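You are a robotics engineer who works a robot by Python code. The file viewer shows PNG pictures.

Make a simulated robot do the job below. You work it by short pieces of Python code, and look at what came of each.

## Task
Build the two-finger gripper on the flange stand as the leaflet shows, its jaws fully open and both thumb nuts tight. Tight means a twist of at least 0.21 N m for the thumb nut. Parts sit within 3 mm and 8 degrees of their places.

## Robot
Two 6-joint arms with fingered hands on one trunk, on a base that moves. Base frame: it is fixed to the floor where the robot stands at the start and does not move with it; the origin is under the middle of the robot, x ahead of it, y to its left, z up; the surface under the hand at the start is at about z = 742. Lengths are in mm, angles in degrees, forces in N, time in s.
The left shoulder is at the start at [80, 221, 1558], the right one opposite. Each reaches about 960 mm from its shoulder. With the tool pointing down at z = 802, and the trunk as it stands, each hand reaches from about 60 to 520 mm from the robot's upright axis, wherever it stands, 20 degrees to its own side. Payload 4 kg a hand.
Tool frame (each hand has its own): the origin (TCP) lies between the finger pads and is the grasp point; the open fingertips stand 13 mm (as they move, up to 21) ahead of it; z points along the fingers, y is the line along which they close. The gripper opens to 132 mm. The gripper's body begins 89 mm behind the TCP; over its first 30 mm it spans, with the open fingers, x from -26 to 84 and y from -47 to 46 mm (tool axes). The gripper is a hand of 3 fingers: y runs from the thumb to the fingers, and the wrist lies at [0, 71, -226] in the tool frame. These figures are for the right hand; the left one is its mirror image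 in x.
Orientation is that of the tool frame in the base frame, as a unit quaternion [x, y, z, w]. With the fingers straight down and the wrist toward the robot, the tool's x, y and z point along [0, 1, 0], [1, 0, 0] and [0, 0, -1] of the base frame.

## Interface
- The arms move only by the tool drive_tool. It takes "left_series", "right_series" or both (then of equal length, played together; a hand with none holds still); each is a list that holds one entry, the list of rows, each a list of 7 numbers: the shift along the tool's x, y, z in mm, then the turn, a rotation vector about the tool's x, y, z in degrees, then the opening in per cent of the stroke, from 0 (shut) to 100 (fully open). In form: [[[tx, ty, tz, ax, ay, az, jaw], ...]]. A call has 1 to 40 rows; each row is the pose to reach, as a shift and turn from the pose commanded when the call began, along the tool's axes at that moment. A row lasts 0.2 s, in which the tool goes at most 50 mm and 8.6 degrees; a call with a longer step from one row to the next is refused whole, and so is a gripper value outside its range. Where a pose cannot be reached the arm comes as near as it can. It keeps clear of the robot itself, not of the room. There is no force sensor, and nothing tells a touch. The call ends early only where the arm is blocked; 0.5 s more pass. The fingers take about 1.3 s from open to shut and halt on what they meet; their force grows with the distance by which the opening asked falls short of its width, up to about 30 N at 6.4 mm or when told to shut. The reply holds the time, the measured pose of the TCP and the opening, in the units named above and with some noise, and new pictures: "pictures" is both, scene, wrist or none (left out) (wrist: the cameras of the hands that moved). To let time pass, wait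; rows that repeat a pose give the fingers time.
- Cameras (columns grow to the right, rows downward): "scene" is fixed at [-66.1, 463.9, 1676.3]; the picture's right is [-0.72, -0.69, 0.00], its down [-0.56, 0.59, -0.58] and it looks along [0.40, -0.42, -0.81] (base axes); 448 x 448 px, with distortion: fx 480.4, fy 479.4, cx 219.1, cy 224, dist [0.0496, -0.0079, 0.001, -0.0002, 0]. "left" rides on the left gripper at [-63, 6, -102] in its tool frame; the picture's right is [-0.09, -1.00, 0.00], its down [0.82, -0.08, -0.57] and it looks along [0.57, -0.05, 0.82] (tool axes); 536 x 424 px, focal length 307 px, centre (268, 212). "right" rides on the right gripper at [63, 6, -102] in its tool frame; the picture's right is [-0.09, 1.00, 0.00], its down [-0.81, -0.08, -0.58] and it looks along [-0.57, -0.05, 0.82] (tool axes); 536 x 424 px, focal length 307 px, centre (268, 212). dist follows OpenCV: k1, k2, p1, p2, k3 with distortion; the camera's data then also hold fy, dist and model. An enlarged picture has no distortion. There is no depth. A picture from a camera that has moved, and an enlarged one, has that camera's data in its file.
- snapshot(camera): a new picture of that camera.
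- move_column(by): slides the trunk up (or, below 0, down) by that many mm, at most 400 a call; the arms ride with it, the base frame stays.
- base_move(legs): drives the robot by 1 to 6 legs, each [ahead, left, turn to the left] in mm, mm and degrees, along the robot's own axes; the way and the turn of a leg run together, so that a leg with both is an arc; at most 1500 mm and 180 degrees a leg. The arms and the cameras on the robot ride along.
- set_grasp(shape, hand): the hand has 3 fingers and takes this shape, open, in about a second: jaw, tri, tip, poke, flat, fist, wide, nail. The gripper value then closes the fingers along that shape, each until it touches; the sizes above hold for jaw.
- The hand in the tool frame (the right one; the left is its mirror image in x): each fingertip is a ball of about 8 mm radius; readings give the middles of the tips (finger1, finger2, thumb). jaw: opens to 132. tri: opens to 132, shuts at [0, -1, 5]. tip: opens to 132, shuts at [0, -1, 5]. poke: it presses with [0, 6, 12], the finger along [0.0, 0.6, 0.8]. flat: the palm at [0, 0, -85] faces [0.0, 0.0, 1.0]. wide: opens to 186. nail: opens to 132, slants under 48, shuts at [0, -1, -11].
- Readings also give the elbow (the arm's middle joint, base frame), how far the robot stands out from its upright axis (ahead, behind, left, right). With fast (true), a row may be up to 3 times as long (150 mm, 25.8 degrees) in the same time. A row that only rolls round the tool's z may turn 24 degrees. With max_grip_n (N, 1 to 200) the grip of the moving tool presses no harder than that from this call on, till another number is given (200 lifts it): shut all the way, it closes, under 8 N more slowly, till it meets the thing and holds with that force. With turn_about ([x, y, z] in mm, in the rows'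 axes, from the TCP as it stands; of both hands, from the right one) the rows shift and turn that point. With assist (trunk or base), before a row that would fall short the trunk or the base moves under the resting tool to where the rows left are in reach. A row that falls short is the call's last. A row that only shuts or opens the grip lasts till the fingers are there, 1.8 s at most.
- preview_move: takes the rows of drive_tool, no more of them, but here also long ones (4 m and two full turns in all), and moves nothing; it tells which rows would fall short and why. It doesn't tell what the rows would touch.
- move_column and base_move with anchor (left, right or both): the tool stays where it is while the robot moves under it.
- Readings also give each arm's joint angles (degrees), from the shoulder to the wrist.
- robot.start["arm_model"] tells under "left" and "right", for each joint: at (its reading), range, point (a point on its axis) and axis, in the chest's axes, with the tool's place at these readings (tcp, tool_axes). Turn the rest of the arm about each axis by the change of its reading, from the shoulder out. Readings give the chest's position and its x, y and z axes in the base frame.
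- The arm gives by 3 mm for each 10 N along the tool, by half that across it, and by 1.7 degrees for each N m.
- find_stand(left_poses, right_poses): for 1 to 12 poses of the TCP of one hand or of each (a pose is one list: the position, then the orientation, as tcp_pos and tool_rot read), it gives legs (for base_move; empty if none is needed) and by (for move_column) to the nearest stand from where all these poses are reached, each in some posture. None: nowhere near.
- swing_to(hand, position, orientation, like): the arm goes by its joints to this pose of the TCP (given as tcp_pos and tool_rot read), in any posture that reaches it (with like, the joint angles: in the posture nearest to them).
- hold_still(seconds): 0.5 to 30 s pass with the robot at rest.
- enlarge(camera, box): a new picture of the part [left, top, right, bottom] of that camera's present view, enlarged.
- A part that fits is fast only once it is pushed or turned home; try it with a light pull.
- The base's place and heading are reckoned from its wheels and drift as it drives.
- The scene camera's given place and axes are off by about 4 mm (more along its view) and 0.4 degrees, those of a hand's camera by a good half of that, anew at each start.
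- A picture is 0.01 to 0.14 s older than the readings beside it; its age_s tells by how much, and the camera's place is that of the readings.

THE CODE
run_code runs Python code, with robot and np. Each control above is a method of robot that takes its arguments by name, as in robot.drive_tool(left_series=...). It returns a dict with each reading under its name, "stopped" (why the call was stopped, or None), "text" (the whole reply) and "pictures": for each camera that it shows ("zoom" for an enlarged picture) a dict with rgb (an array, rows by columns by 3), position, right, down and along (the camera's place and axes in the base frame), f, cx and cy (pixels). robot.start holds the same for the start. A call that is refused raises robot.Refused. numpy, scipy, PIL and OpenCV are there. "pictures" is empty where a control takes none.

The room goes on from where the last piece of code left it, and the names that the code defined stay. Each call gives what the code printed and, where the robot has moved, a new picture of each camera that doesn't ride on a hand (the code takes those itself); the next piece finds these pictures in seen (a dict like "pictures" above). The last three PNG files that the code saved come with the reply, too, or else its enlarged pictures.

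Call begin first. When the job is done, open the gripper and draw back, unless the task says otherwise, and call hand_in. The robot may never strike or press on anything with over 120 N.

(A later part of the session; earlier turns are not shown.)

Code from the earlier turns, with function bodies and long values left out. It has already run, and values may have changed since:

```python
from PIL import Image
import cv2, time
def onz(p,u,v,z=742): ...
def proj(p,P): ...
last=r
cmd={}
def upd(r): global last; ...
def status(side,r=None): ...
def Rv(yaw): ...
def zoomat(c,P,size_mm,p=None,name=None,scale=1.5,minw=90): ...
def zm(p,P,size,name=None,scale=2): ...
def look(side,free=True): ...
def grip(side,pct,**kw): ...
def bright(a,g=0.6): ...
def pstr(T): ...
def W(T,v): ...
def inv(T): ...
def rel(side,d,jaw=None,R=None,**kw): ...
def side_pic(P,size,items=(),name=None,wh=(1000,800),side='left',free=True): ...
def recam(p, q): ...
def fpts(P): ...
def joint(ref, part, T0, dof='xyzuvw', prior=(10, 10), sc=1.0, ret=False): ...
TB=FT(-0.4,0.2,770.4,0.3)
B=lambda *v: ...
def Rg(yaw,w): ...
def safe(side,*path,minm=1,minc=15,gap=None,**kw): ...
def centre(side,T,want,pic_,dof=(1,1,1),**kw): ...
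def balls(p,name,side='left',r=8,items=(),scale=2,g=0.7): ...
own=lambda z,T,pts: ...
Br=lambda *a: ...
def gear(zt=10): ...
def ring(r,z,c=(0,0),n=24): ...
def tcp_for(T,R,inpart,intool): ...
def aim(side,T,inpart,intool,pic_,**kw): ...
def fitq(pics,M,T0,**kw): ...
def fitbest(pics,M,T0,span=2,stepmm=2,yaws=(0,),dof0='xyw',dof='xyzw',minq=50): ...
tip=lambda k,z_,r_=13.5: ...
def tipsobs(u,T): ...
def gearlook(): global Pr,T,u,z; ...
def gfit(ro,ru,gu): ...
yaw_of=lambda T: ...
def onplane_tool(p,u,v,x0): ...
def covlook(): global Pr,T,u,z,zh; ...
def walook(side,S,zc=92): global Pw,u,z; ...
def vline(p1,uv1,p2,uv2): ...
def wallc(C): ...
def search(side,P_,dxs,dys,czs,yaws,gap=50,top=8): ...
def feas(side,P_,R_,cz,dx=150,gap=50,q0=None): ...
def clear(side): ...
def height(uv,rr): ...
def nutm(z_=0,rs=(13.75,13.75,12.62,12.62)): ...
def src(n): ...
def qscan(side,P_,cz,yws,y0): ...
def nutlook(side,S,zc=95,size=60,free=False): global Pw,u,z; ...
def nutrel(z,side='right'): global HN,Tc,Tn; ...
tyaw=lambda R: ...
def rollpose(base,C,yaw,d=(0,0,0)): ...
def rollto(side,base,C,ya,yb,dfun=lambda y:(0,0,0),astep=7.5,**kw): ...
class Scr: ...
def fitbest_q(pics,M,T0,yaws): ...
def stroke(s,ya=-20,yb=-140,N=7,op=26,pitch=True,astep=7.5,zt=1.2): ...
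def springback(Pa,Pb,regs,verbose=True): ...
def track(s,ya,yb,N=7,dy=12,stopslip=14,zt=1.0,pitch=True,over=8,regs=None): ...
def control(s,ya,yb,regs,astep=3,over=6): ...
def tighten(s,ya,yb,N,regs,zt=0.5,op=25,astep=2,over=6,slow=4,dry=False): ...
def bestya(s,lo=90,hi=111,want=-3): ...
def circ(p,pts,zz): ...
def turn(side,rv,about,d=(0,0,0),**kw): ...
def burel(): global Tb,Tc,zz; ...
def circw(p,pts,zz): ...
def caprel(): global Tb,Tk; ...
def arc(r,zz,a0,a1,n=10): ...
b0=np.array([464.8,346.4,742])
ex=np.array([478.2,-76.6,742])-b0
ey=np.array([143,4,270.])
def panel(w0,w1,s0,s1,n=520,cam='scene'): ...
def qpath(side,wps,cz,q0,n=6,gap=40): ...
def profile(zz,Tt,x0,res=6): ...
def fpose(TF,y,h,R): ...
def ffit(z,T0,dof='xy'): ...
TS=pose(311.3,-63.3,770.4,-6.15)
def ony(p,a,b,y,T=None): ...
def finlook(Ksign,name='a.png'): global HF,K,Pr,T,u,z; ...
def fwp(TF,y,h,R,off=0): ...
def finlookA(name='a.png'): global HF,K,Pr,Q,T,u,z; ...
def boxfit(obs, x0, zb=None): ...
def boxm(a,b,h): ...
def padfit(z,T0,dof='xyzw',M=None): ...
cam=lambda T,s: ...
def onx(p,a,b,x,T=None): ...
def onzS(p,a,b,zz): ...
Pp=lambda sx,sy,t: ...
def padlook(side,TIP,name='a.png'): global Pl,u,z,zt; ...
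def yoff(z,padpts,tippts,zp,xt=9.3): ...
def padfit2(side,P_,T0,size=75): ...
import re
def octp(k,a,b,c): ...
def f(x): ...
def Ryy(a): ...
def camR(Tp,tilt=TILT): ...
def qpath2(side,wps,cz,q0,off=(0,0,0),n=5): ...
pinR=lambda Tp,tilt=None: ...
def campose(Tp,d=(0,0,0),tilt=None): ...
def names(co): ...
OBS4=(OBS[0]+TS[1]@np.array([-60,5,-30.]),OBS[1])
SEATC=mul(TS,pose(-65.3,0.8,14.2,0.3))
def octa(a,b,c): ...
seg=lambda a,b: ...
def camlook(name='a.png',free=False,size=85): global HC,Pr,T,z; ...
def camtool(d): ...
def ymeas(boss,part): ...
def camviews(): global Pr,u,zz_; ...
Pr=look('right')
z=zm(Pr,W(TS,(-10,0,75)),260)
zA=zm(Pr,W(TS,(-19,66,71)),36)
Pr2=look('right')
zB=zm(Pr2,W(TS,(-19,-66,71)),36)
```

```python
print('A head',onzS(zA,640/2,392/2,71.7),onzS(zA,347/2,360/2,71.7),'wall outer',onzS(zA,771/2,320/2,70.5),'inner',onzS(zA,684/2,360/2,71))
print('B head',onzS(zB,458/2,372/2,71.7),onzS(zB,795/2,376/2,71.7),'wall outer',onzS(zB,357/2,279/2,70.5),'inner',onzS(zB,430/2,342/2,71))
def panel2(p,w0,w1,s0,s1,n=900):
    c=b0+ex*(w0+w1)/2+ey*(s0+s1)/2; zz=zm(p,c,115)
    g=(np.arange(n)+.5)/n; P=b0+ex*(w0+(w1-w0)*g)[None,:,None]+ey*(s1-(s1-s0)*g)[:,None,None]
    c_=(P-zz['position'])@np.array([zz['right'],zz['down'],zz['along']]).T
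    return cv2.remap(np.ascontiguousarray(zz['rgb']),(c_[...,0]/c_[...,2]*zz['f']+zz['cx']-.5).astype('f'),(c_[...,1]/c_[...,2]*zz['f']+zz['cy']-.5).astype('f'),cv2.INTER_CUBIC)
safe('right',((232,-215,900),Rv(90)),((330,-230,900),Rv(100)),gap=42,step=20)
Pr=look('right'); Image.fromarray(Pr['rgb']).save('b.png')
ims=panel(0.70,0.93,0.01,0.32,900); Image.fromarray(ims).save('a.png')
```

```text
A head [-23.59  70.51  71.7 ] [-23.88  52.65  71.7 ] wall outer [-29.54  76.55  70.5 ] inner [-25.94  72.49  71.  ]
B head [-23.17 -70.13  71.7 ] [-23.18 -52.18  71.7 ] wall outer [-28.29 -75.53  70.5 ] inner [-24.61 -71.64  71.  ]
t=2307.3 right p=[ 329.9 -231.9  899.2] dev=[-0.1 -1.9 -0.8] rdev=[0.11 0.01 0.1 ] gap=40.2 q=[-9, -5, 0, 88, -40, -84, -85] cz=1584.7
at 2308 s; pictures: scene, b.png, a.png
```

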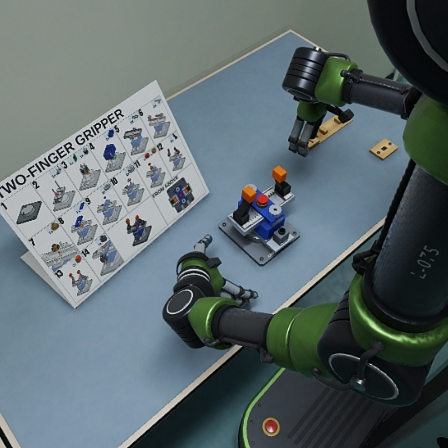

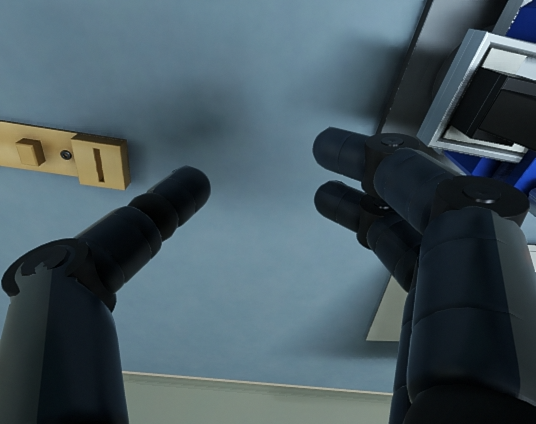

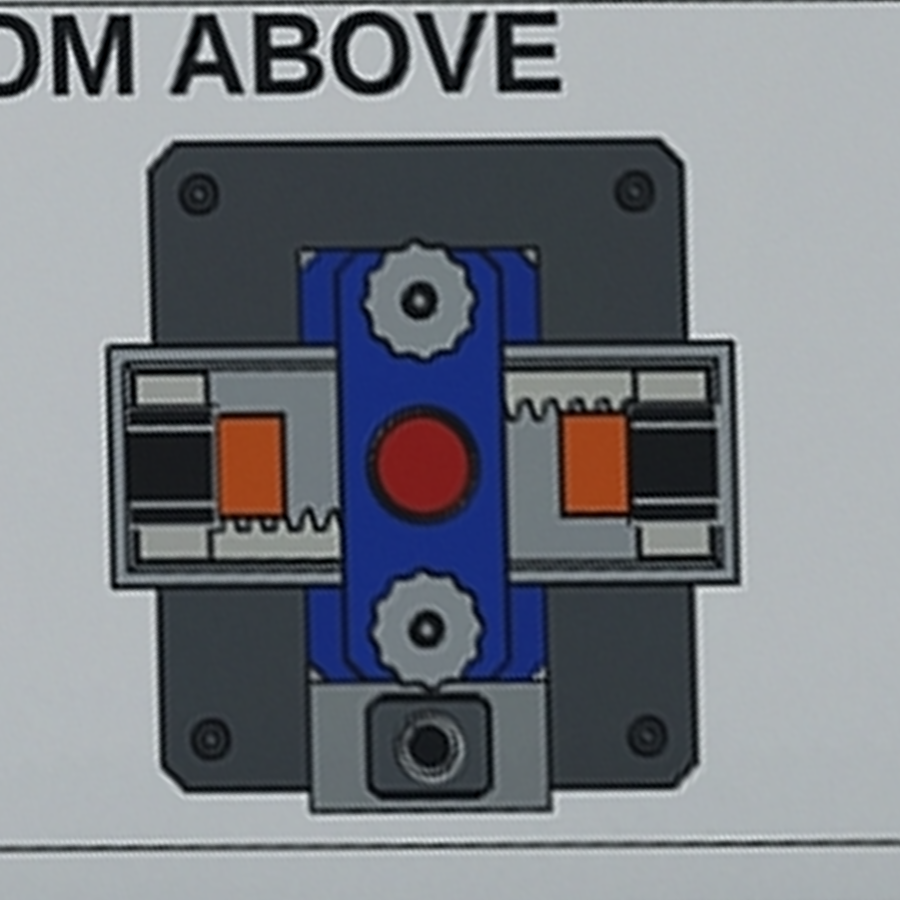

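```python
print(pstr(TB),pstr(TS))
zS=zm(Pr2,W(TS,(-55,0,-10)),170); Image.fromarray(bright(zS['rgb'],0.7)).resize((1072,848),Image.BICUBIC).save('b.png') if False else None
r=robot.snapshot(camera='scene'); zs=zoomat('scene',W(TS,(0,0,40)),230,None); Image.fromarray(bright(zs['rgb'],0.8)).resize((zs['rgb'].shape[1]*2,zs['rgb'].shape[0]*2),Image.BICUBIC).save('a.png'); print(zs['rgb'].shape)
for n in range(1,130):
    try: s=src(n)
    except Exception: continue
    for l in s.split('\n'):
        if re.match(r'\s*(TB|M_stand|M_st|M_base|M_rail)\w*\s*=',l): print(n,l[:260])
```

```text
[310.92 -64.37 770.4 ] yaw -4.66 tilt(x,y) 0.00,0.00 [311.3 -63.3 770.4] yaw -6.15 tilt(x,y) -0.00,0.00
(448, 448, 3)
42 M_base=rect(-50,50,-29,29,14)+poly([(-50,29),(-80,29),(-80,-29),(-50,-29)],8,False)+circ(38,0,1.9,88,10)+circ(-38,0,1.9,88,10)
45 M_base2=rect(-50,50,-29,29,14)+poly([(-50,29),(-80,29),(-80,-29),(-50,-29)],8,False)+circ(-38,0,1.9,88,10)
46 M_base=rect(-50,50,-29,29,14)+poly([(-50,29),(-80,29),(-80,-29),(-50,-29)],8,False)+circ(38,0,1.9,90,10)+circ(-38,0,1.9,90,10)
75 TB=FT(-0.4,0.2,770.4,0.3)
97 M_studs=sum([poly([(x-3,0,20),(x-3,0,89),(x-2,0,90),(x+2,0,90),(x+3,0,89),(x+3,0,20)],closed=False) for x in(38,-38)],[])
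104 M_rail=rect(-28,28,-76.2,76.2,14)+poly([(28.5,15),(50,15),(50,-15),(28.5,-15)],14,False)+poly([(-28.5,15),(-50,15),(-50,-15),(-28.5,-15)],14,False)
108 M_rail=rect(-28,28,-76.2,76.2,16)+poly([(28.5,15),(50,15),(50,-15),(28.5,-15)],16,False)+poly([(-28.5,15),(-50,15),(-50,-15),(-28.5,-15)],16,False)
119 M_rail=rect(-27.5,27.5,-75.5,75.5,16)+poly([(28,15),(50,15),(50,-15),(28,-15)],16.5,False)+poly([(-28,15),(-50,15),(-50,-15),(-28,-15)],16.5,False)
at 2308 s; pictures: a.png
```

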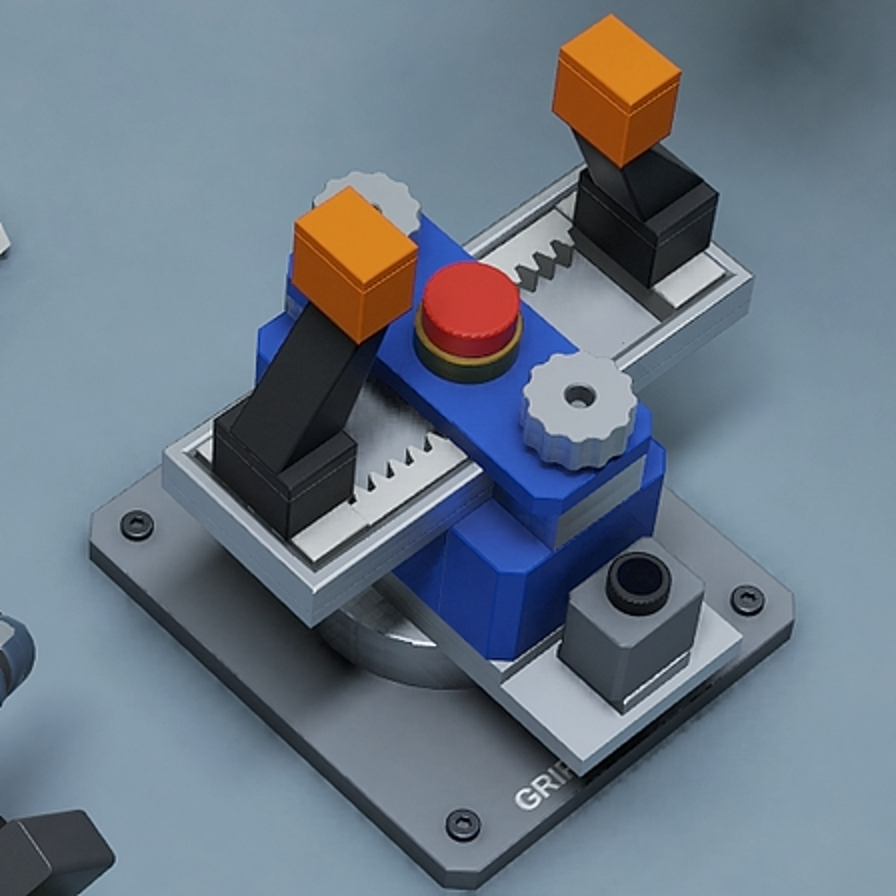

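```python
g=lambda a,b,zz: onz(zs,a/2,b/2,zz)
ang=lambda p,q: np.degrees(np.arctan2(q[1]-p[1],q[0]-p[0]))
s1,s2,s3=[g(*p,752.5) for p in ((137,523),(464,822),(747,599))]
print('screws',np.round([s1,s2,s3],1).tolist(),ang(s2,s1),ang(s3,s2)-90,np.linalg.norm(s1-s2),np.linalg.norm(s2-s3),'centre',(s1+s3)/2)
r1,r2,r3=[g(*p,841) for p in ((163,452),(313,588),(754,276))]
print('rail',ang(r2,r1),ang(r3,r2)-90,np.linalg.norm(r2-r3),'centre',(r1+r3)/2)
h1,h2,h3=[g(*p,778.5) for p in ((500,684),(583,761),(742,632))]
print('shelf',ang(h2,h1),ang(h3,h2)-90,np.linalg.norm(h2-h3))
pA=np.mean([g(*p,923.6) for p in ((294,228),(349,186),(418,245),(362,288))],0); pB=np.mean([g(*p,923.6) for p in ((558,52),(612,14),(682,70),(628,109))],0)
print('pads',pA,pB,ang(pB,pA)-90,np.linalg.norm(pA-pB))
```

```text
screws [[381.0, -21.5, 752.5], [254.6, -10.8, 752.5], [245.3, -116.4, 752.5]] -4.843214149590766 -4.987526028194367 126.90508867029484 106.02145135716313 centre [313.18 -68.96 752.5 ]
rail -5.068243496430922 -6.3577727837381985 151.66108257991442 centre [312.75 -68.23 841.  ]
shelf -6.128871842859259 -4.3521421060511045 59.12688889495228
pads [317.66 -26.5  923.6 ] [ 307.93 -111.28  923.6 ] -6.5507690108437515 85.33898973259559
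at 2308 s; pictures: none, as the robot has not moved
```

```python
Rs=TS[1]@Ryy(-8)@Rv(90)
safe('right',((232,-215,900),Rv(90)),(W(TS,(-105,-70,110)),Rs),(W(TS,(-105,0,100)),Rs),gap=42,step=20)
grip('right',54,max_grip_n=200)
safe('right',(W(TS,(-95,0.5,50)),Rs),(W(TS,(-86,0.5,22)),Rs),gap=72,step=8)
Pr=look('right'); z=zm(Pr,W(TS,(-72,0,8)),150); balls(z,'a.png','right',g=0.7)
u=side_pic(W(SEATC,(0,0,25)),130,[],'b.png',side='left')
print([np.round(W(inv(TS),W(Pr['tool'],t)),1).tolist() for t in last['right_fingertips']])
```

```text
t=2311.4 right p=[208.5 -51.1 868.4] dev=[ 1.6   0.95 -2.  ] rdev=[-0.02  0.19 -0.06] gap=40.2 q=[-50, -7, 0, 84, -28, -107, -32] cz=1585.6
 grip 54 gap 70.8 [[12.1, 44.0, 4.3], [-12.1, 42.7, 5.9], [0.0, -43.8, 4.1]] 
t=2314.9 right p=[225.  -51.6 793. ] dev=[-0.85  1.99  0.6 ] rdev=[-0.01  0.3  -0.06] gap=70.8 q=[-47, 1, 0, 61, -28, -93, -27] cz=1585.6
[[-97.7, 45.8, 15.6], [-73.6, 44.4, 17.3], [-86.0, -42.1, 17.4]]
at 2316 s; pictures: scene, a.png, b.png
```

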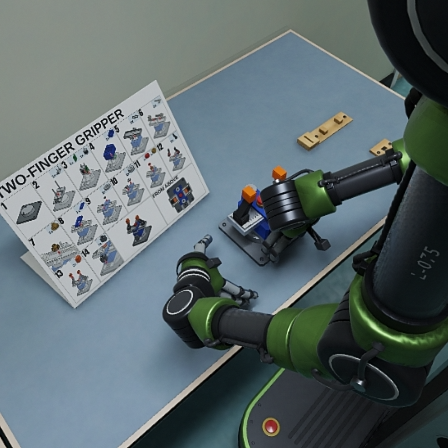

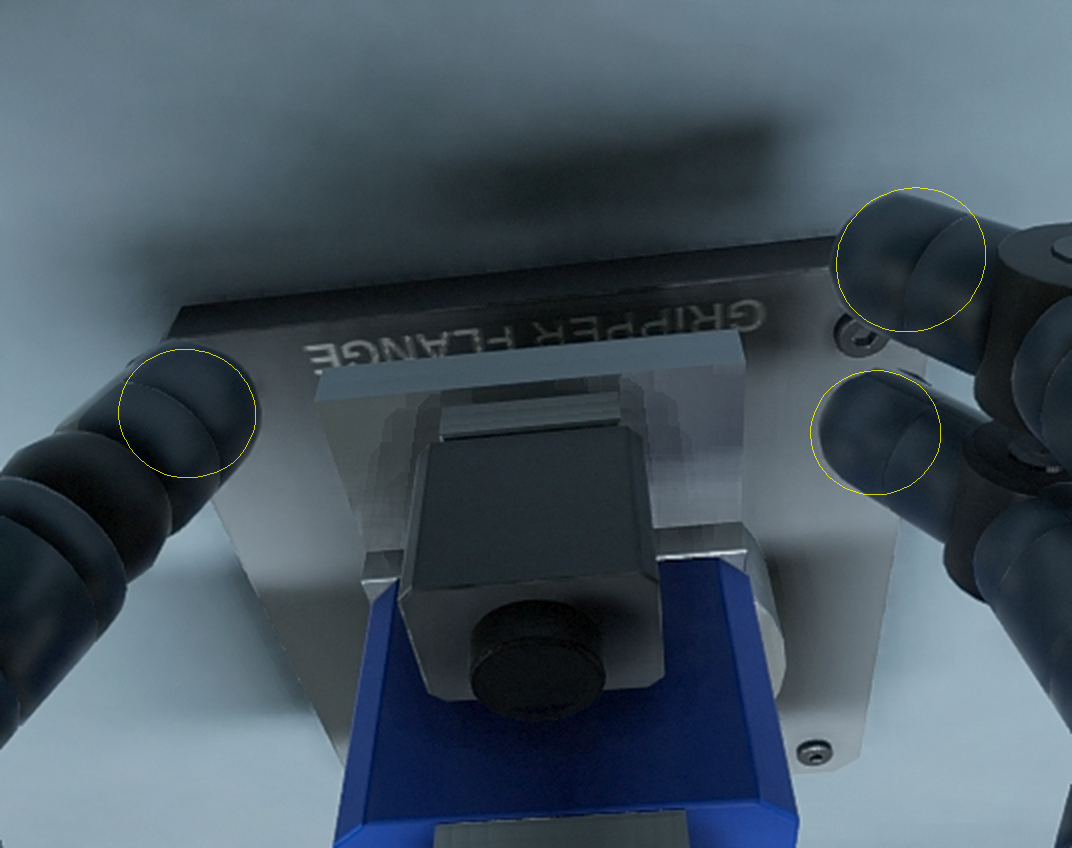

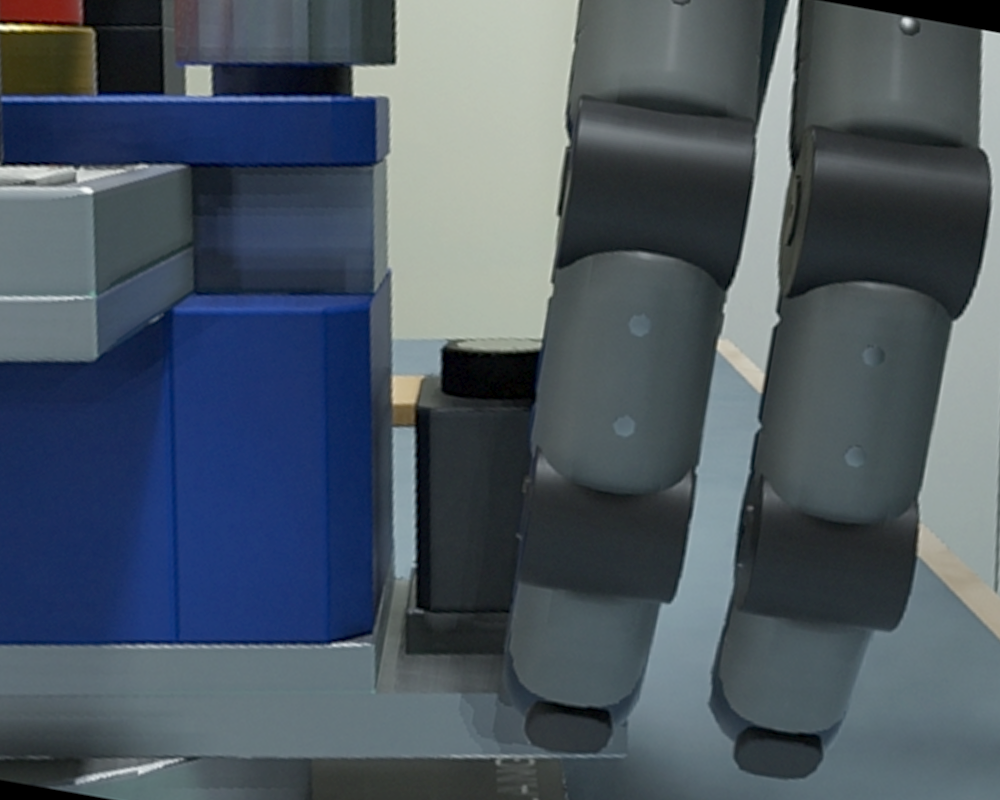

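```python
safe('right',(cmd['right'][0]+TS[1]@np.array([2,0,-13]),Rs),gap=72,step=4)
Pref=W(TS,(0,66,72))
def sshot(): return zoomat('scene',Pref,110,None)
z0=sshot(); c0=proj(z0,Pref); g0=cv2.cvtColor(np.ascontiguousarray(z0['rgb']),cv2.COLOR_RGB2GRAY).astype('f')
ex_=(proj(z0,W(TS,(1,66,72)))-c0); ey_=(proj(z0,W(TS,(0,67,72)))-c0)
mask=np.zeros(g0.shape,'uint8'); cv2.fillConvexPoly(mask,np.array([proj(z0,W(TS,p)) for p in ((30,50,72),(30,78,72),(-30,78,72),(-30,50,72))]).astype(np.int32),255)
def shift():
    g1=cv2.cvtColor(np.ascontiguousarray(sshot()['rgb']),cv2.COLOR_RGB2GRAY).astype('f'); M=np.eye(2,3,dtype='f')
    _,M=cv2.findTransformECC(g0,g1,M,cv2.MOTION_TRANSLATION,(3,100,1e-5),mask,3)
    return np.linalg.solve(np.array([ex_,ey_]).T,M[:,2])
Image.fromarray(np.where(mask[...,None]>0,z0['rgb'],z0['rgb']//2).astype('uint8')).resize((896,896)).save('b.png')
print(shift())
rel('right',TS[1]@np.array([0,-4,0]),step=1,free=False,quiet=True); print(shift())
for i in range(11):
    rel('right',TS[1]@np.array([0,-0.45,0]),free=False,quiet=True); s_=shift(); print(i,np.round(s_,2))
    if s_[0]<-1.2 or abs(s_[1])>0.9: break
Pr=look('right',False); z=zm(Pr,W(TS,(-72,0,8)),150); balls(z,'a.png','right',g=0.7)
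print([np.round(W(inv(TS),W(Pr['tool'],t)),1).tolist() for t in last['right_fingertips']])
```

```text
t=2317.0 right p=[226.9 -51.6 779.2] dev=[-0.63  0.93  0.3 ] rdev=[-0.01  0.3  -0.06] gap=70.8 q=[-47, 2, 0, 56, -28, -90, -26] cz=1585.6
[-0.  0.]
[0. 0.]
0 [0. 0.]
1 [ 0. -0.]
2 [0. 0.]
3 [0. 0.]
4 [0. 0.]
5 [ 0. -0.]
6 [-0.  0.]
7 [0. 0.]
8 [0. 0.]
9 [0. 0.]
10 [-0.  0.]
[[-95.6, 36.8, 2.0], [-71.4, 35.4, 3.7], [-83.9, -51.1, 3.7]]
at 2323 s; pictures: scene, b.png, a.png
```

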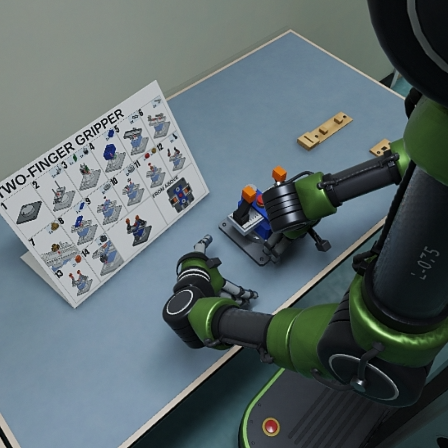

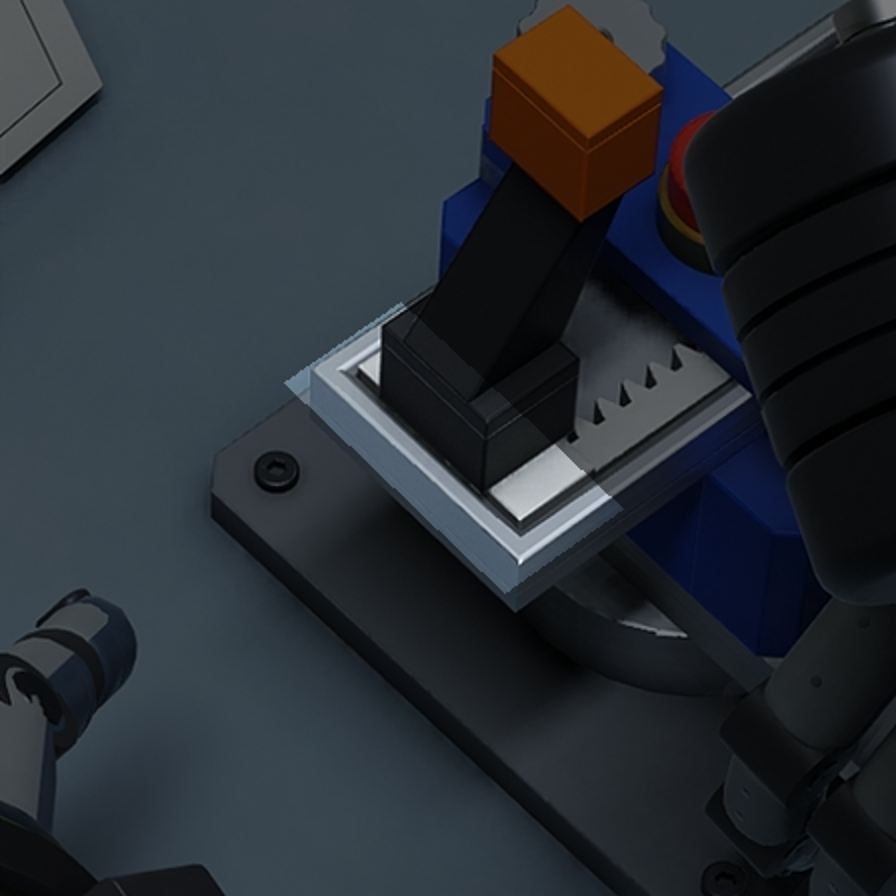

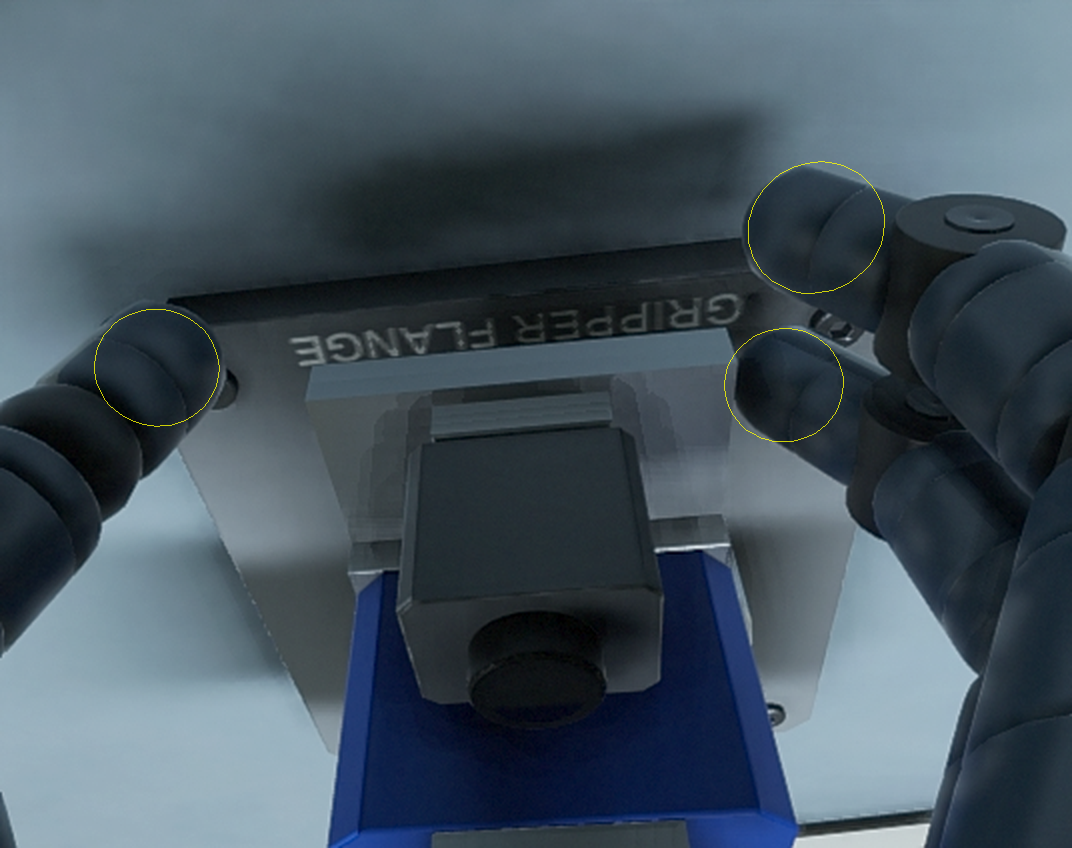

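```python
for i in range(8):
    rel('right',TS[1]@np.array([0,-0.4,0]),free=False,quiet=True); s_=shift(); print(i,np.round(s_,3))
    if s_[0]<-1.15 or abs(s_[1])>0.9: break
status('right')
Pr=look('right',False); z=zm(Pr,W(TS,(-72,0,8)),150); balls(z,'a.png','right',g=0.7)
print([np.round(W(inv(TS),W(Pr['tool'],t)),1).tolist() for t in last['right_fingertips']])
```

```text
0 [ 0. -0.]
1 [0. 0.]
2 [-0.09  0.07]
3 [-0.09  0.07]
4 [-0.09  0.07]
5 [-0.09  0.07]
6 [-0.09  0.07]
7 [-0.09  0.08]
t=2327.8 right p=[226.1 -61.9 779.5] dev=[0.08 2.41 0.5 ] rdev=[-0.01  0.14 -0.05] gap=71.0 q=[-46, 1, 0, 58, -28, -90, -27] cz=1585.6
[[-95.6, 34.5, 1.6], [-71.3, 34.5, 2.9], [-83.8, -53.3, 3.3]]
at 2328 s; pictures: scene, a.png
```

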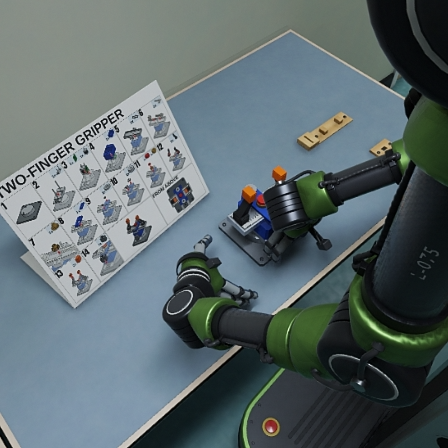

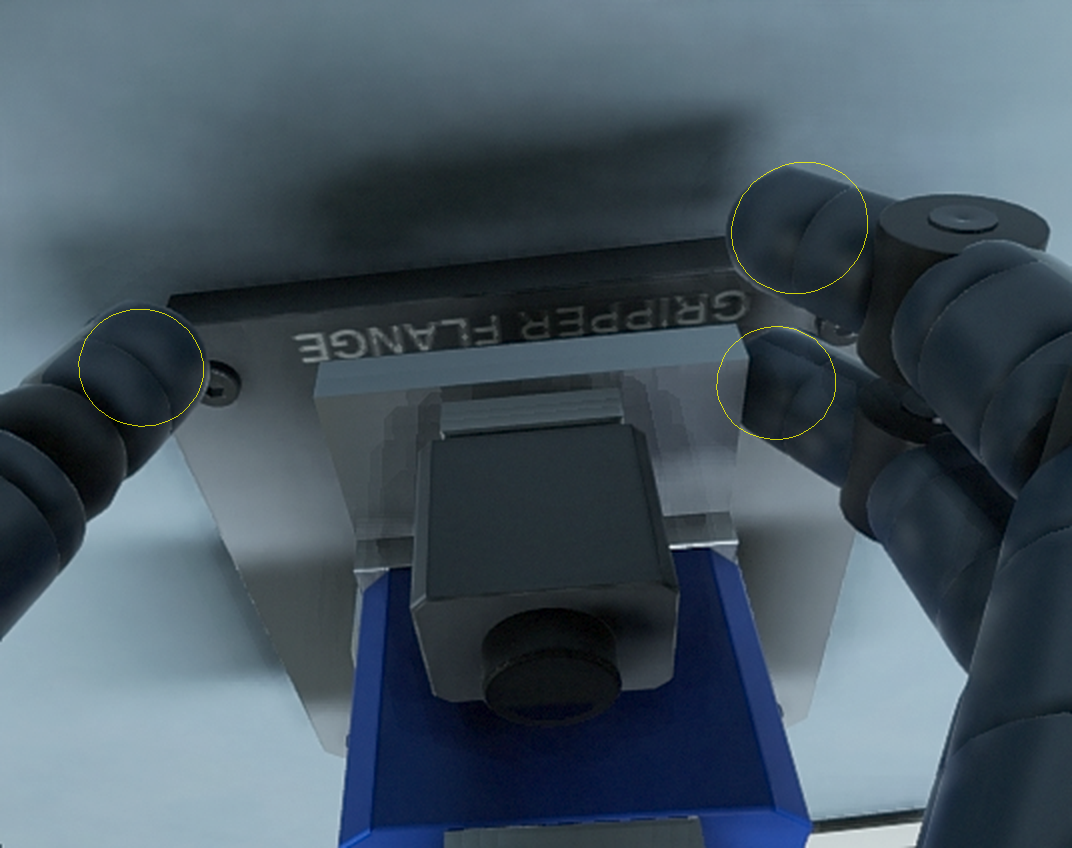

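```python
rel('right',TS[1]@np.array([0,8,0]),step=1.5,free=False); print('shift after release',np.round(shift(),3))
rel('right',TS[1]@np.array([-6,3,28]),step=4,free=False,quiet=True)
grip('right',100)
safe('right',(W(TS,(-92,0,45)),Rs),step=6)
Pr=look('right'); z=zm(Pr,W(TS,(-68,0,-8)),135); Image.fromarray(bright(z['rgb'],0.55)).resize((1072,848),Image.BICUBIC).save('a.png')
```

```text
t=2329.7 right p=[225.8 -55.7 779.3] dev=[-1.08  0.66  0.3 ] rdev=[-0.01  0.26 -0.05] gap=70.7 q=[-47, 2, 0, 57, -28, -90, -26] cz=1585.6
shift after release [-0.19 -0.07]
 grip 100 gap 131.2 [[11.0, 74.2, 5.7], [-11.7, 74.4, 5.3], [0.3, -75.5, 4.0]] 
t=2333.5 right p=[219.3 -52.5 814.4] dev=[-0.53  0.94 -1.  ] rdev=[-0.01  0.3  -0.06] gap=131.2 q=[-48, -2, 0, 69, -28, -97, -28] cz=1585.6
at 2334 s; pictures: scene, a.png
```

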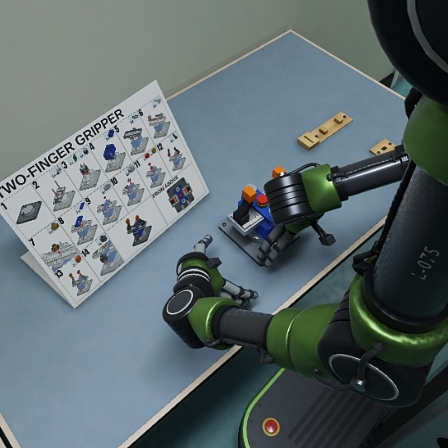

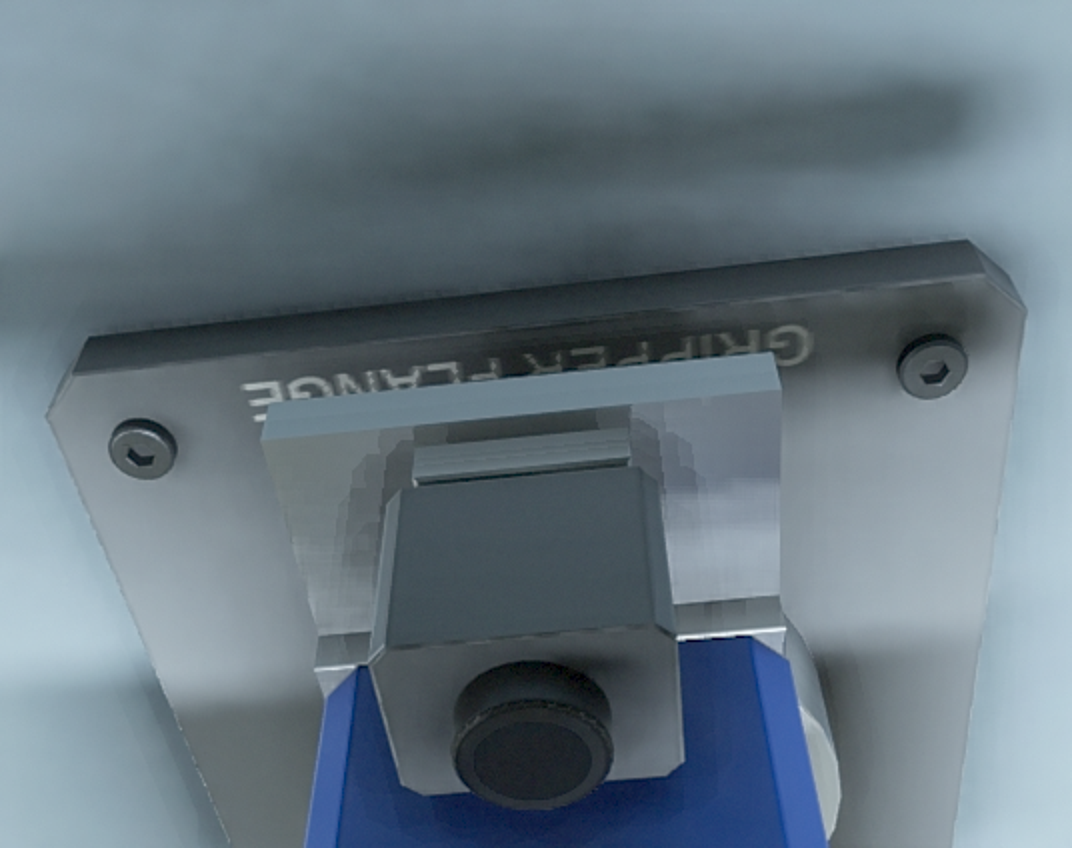

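```python
o=lambda a,b,zz: onzS(z,a/2,b/2,zz)
sa,sb=o(141,455,-18),o(935,373,-18); ea,eb=o(89,337,-28.9),o(968,239,-28.9); ha,hb=o(261,440,8.1),o(781,390,8.1); ha2,hb2=o(269,404,0),o(773,352,0); hc,hd=o(317,634,8.1),o(779,596,8.1)
for nm,p,q in (('screws',sa,sb),('stand edge',ea,eb),('shelf top',ha,hb),('shelf bottom',ha2,hb2),('shelf back',hc,hd)): print(nm,np.round((p+q)/2,2),'len',round(np.linalg.norm(p-q),2),'yaw',round(ang(p,q)-90,2))
```

```text
screws [-62.96  -1.19 -18.  ] len 106.99 yaw 1.04
stand edge [-75.68  -1.36 -28.9 ] len 118.13 yaw 1.17
shelf top [-80.36  -0.95   8.1 ] len 58.21 yaw 0.56
shelf bottom [-80.04  -0.99   0.  ] len 58.75 yaw 0.92
shelf back [-50.25  -0.68   8.1 ] len 58.54 yaw 0.19
at 2334 s; pictures: none, as the robot has not moved
```

```python
safe('right',(W(TS,(-112,0,110)),Rs),step=10)
u=side_pic(W(TS,(-25,0,70)),190,[],'b.png',side='left')
safe('right',(W(TS,(-125,-120,120)),Rv(90)),((215,-340,920),Rv(95)),step=25)
safe('left',(OBS4[0]+[0,40,60],OBS4[1]),((240,240,930),Rv(105)))
upd(robot.hold_still(seconds=3))
zs=zoomat('scene',W(TS,(0,0,45)),240,None); Image.fromarray(bright(zs['rgb'],0.8)).resize((896,896),Image.BICUBIC).save('a.png')
r=robot.snapshot(camera='scene'); Image.fromarray(r['pictures']['scene']['rgb']).resize((896,896),Image.LANCZOS).save('c.png')
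print(np.round(shift(),2),last['left_finger_gap'],last['right_finger_gap'])
```

```text
t=2335.9 right p=[199.2 -49.7 881.3] dev=[-0.74  1.6   0.9 ] rdev=[-0.02  0.19 -0.06] gap=131.2 q=[-51, -8, 0, 87, -27, -109, -32] cz=1585.6
t=2339.6 right p=[ 215.8 -338.8  922.5] dev=[0.8 1.2 2.5] rdev=[-0.1  -0.23 -0.07] gap=131.2 q=[13, -22, 0, 106, -40, -74, -99] cz=1585.0
t=2342.6 left p=[238.9 240.8 931.7] dev=[-1.1  0.8  1.7] rdev=[0.2  0.26 0.17] gap=130.7 q=[19, -19, 0, 105, 40, -90, 84] cz=1585.0
[-0.19 -0.07] 130.7 131.2
at 2346 s; pictures: scene, b.png, a.png, c.png
```

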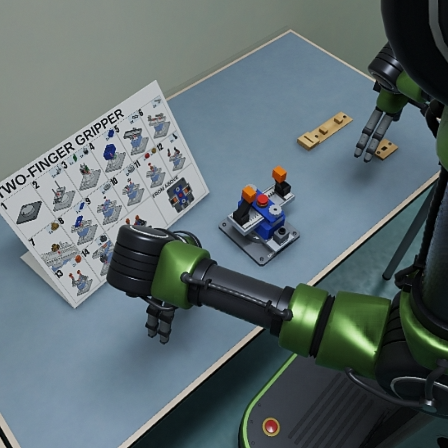

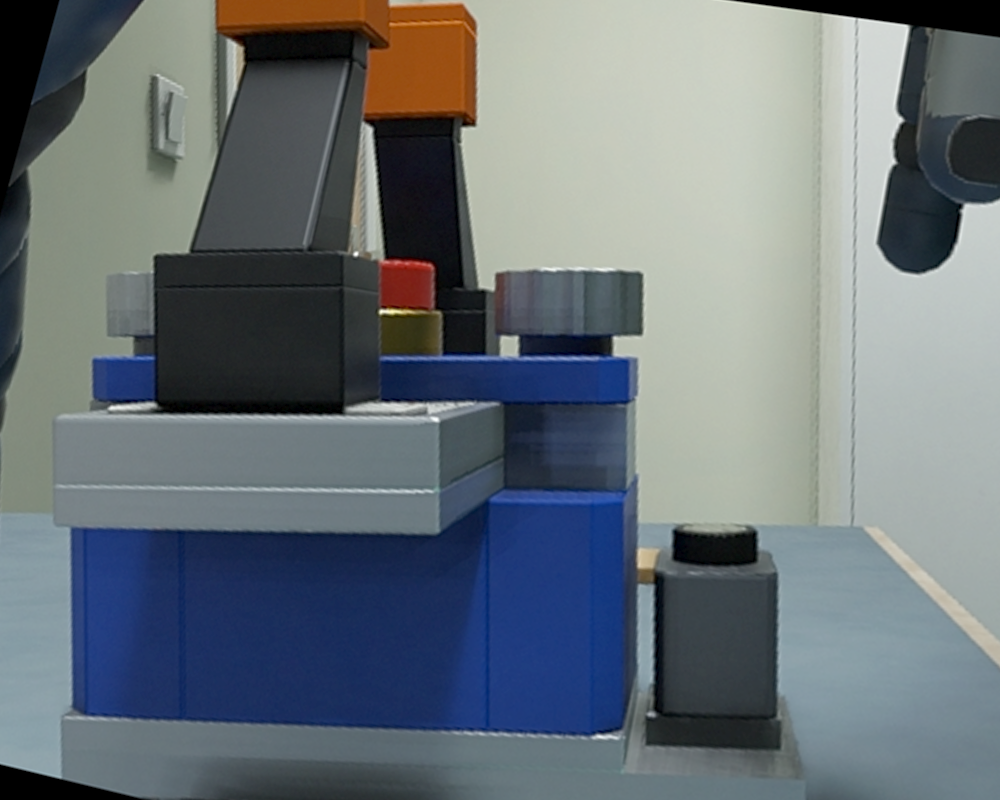

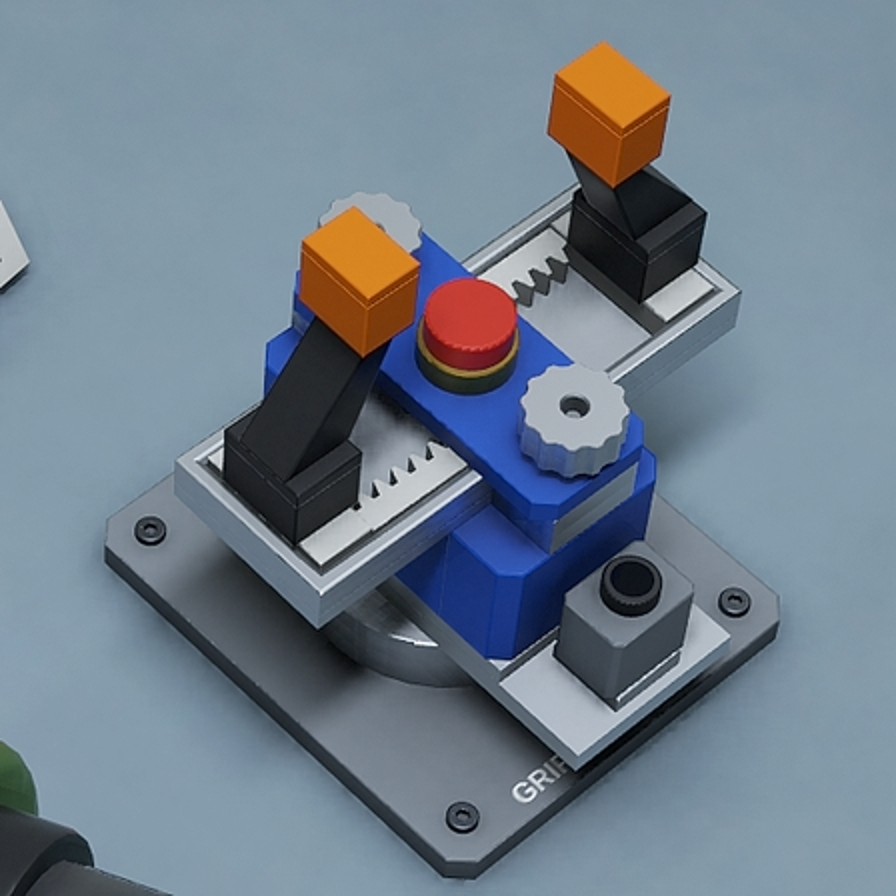

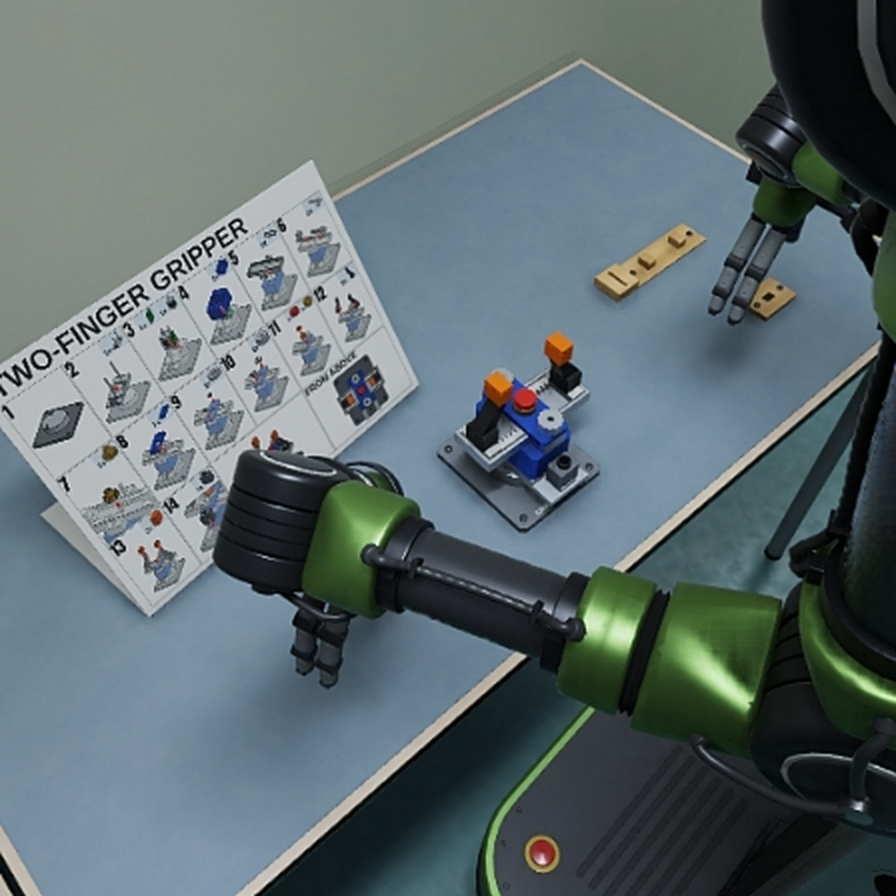

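Request:
hand_in()

```text
Handed in.
```

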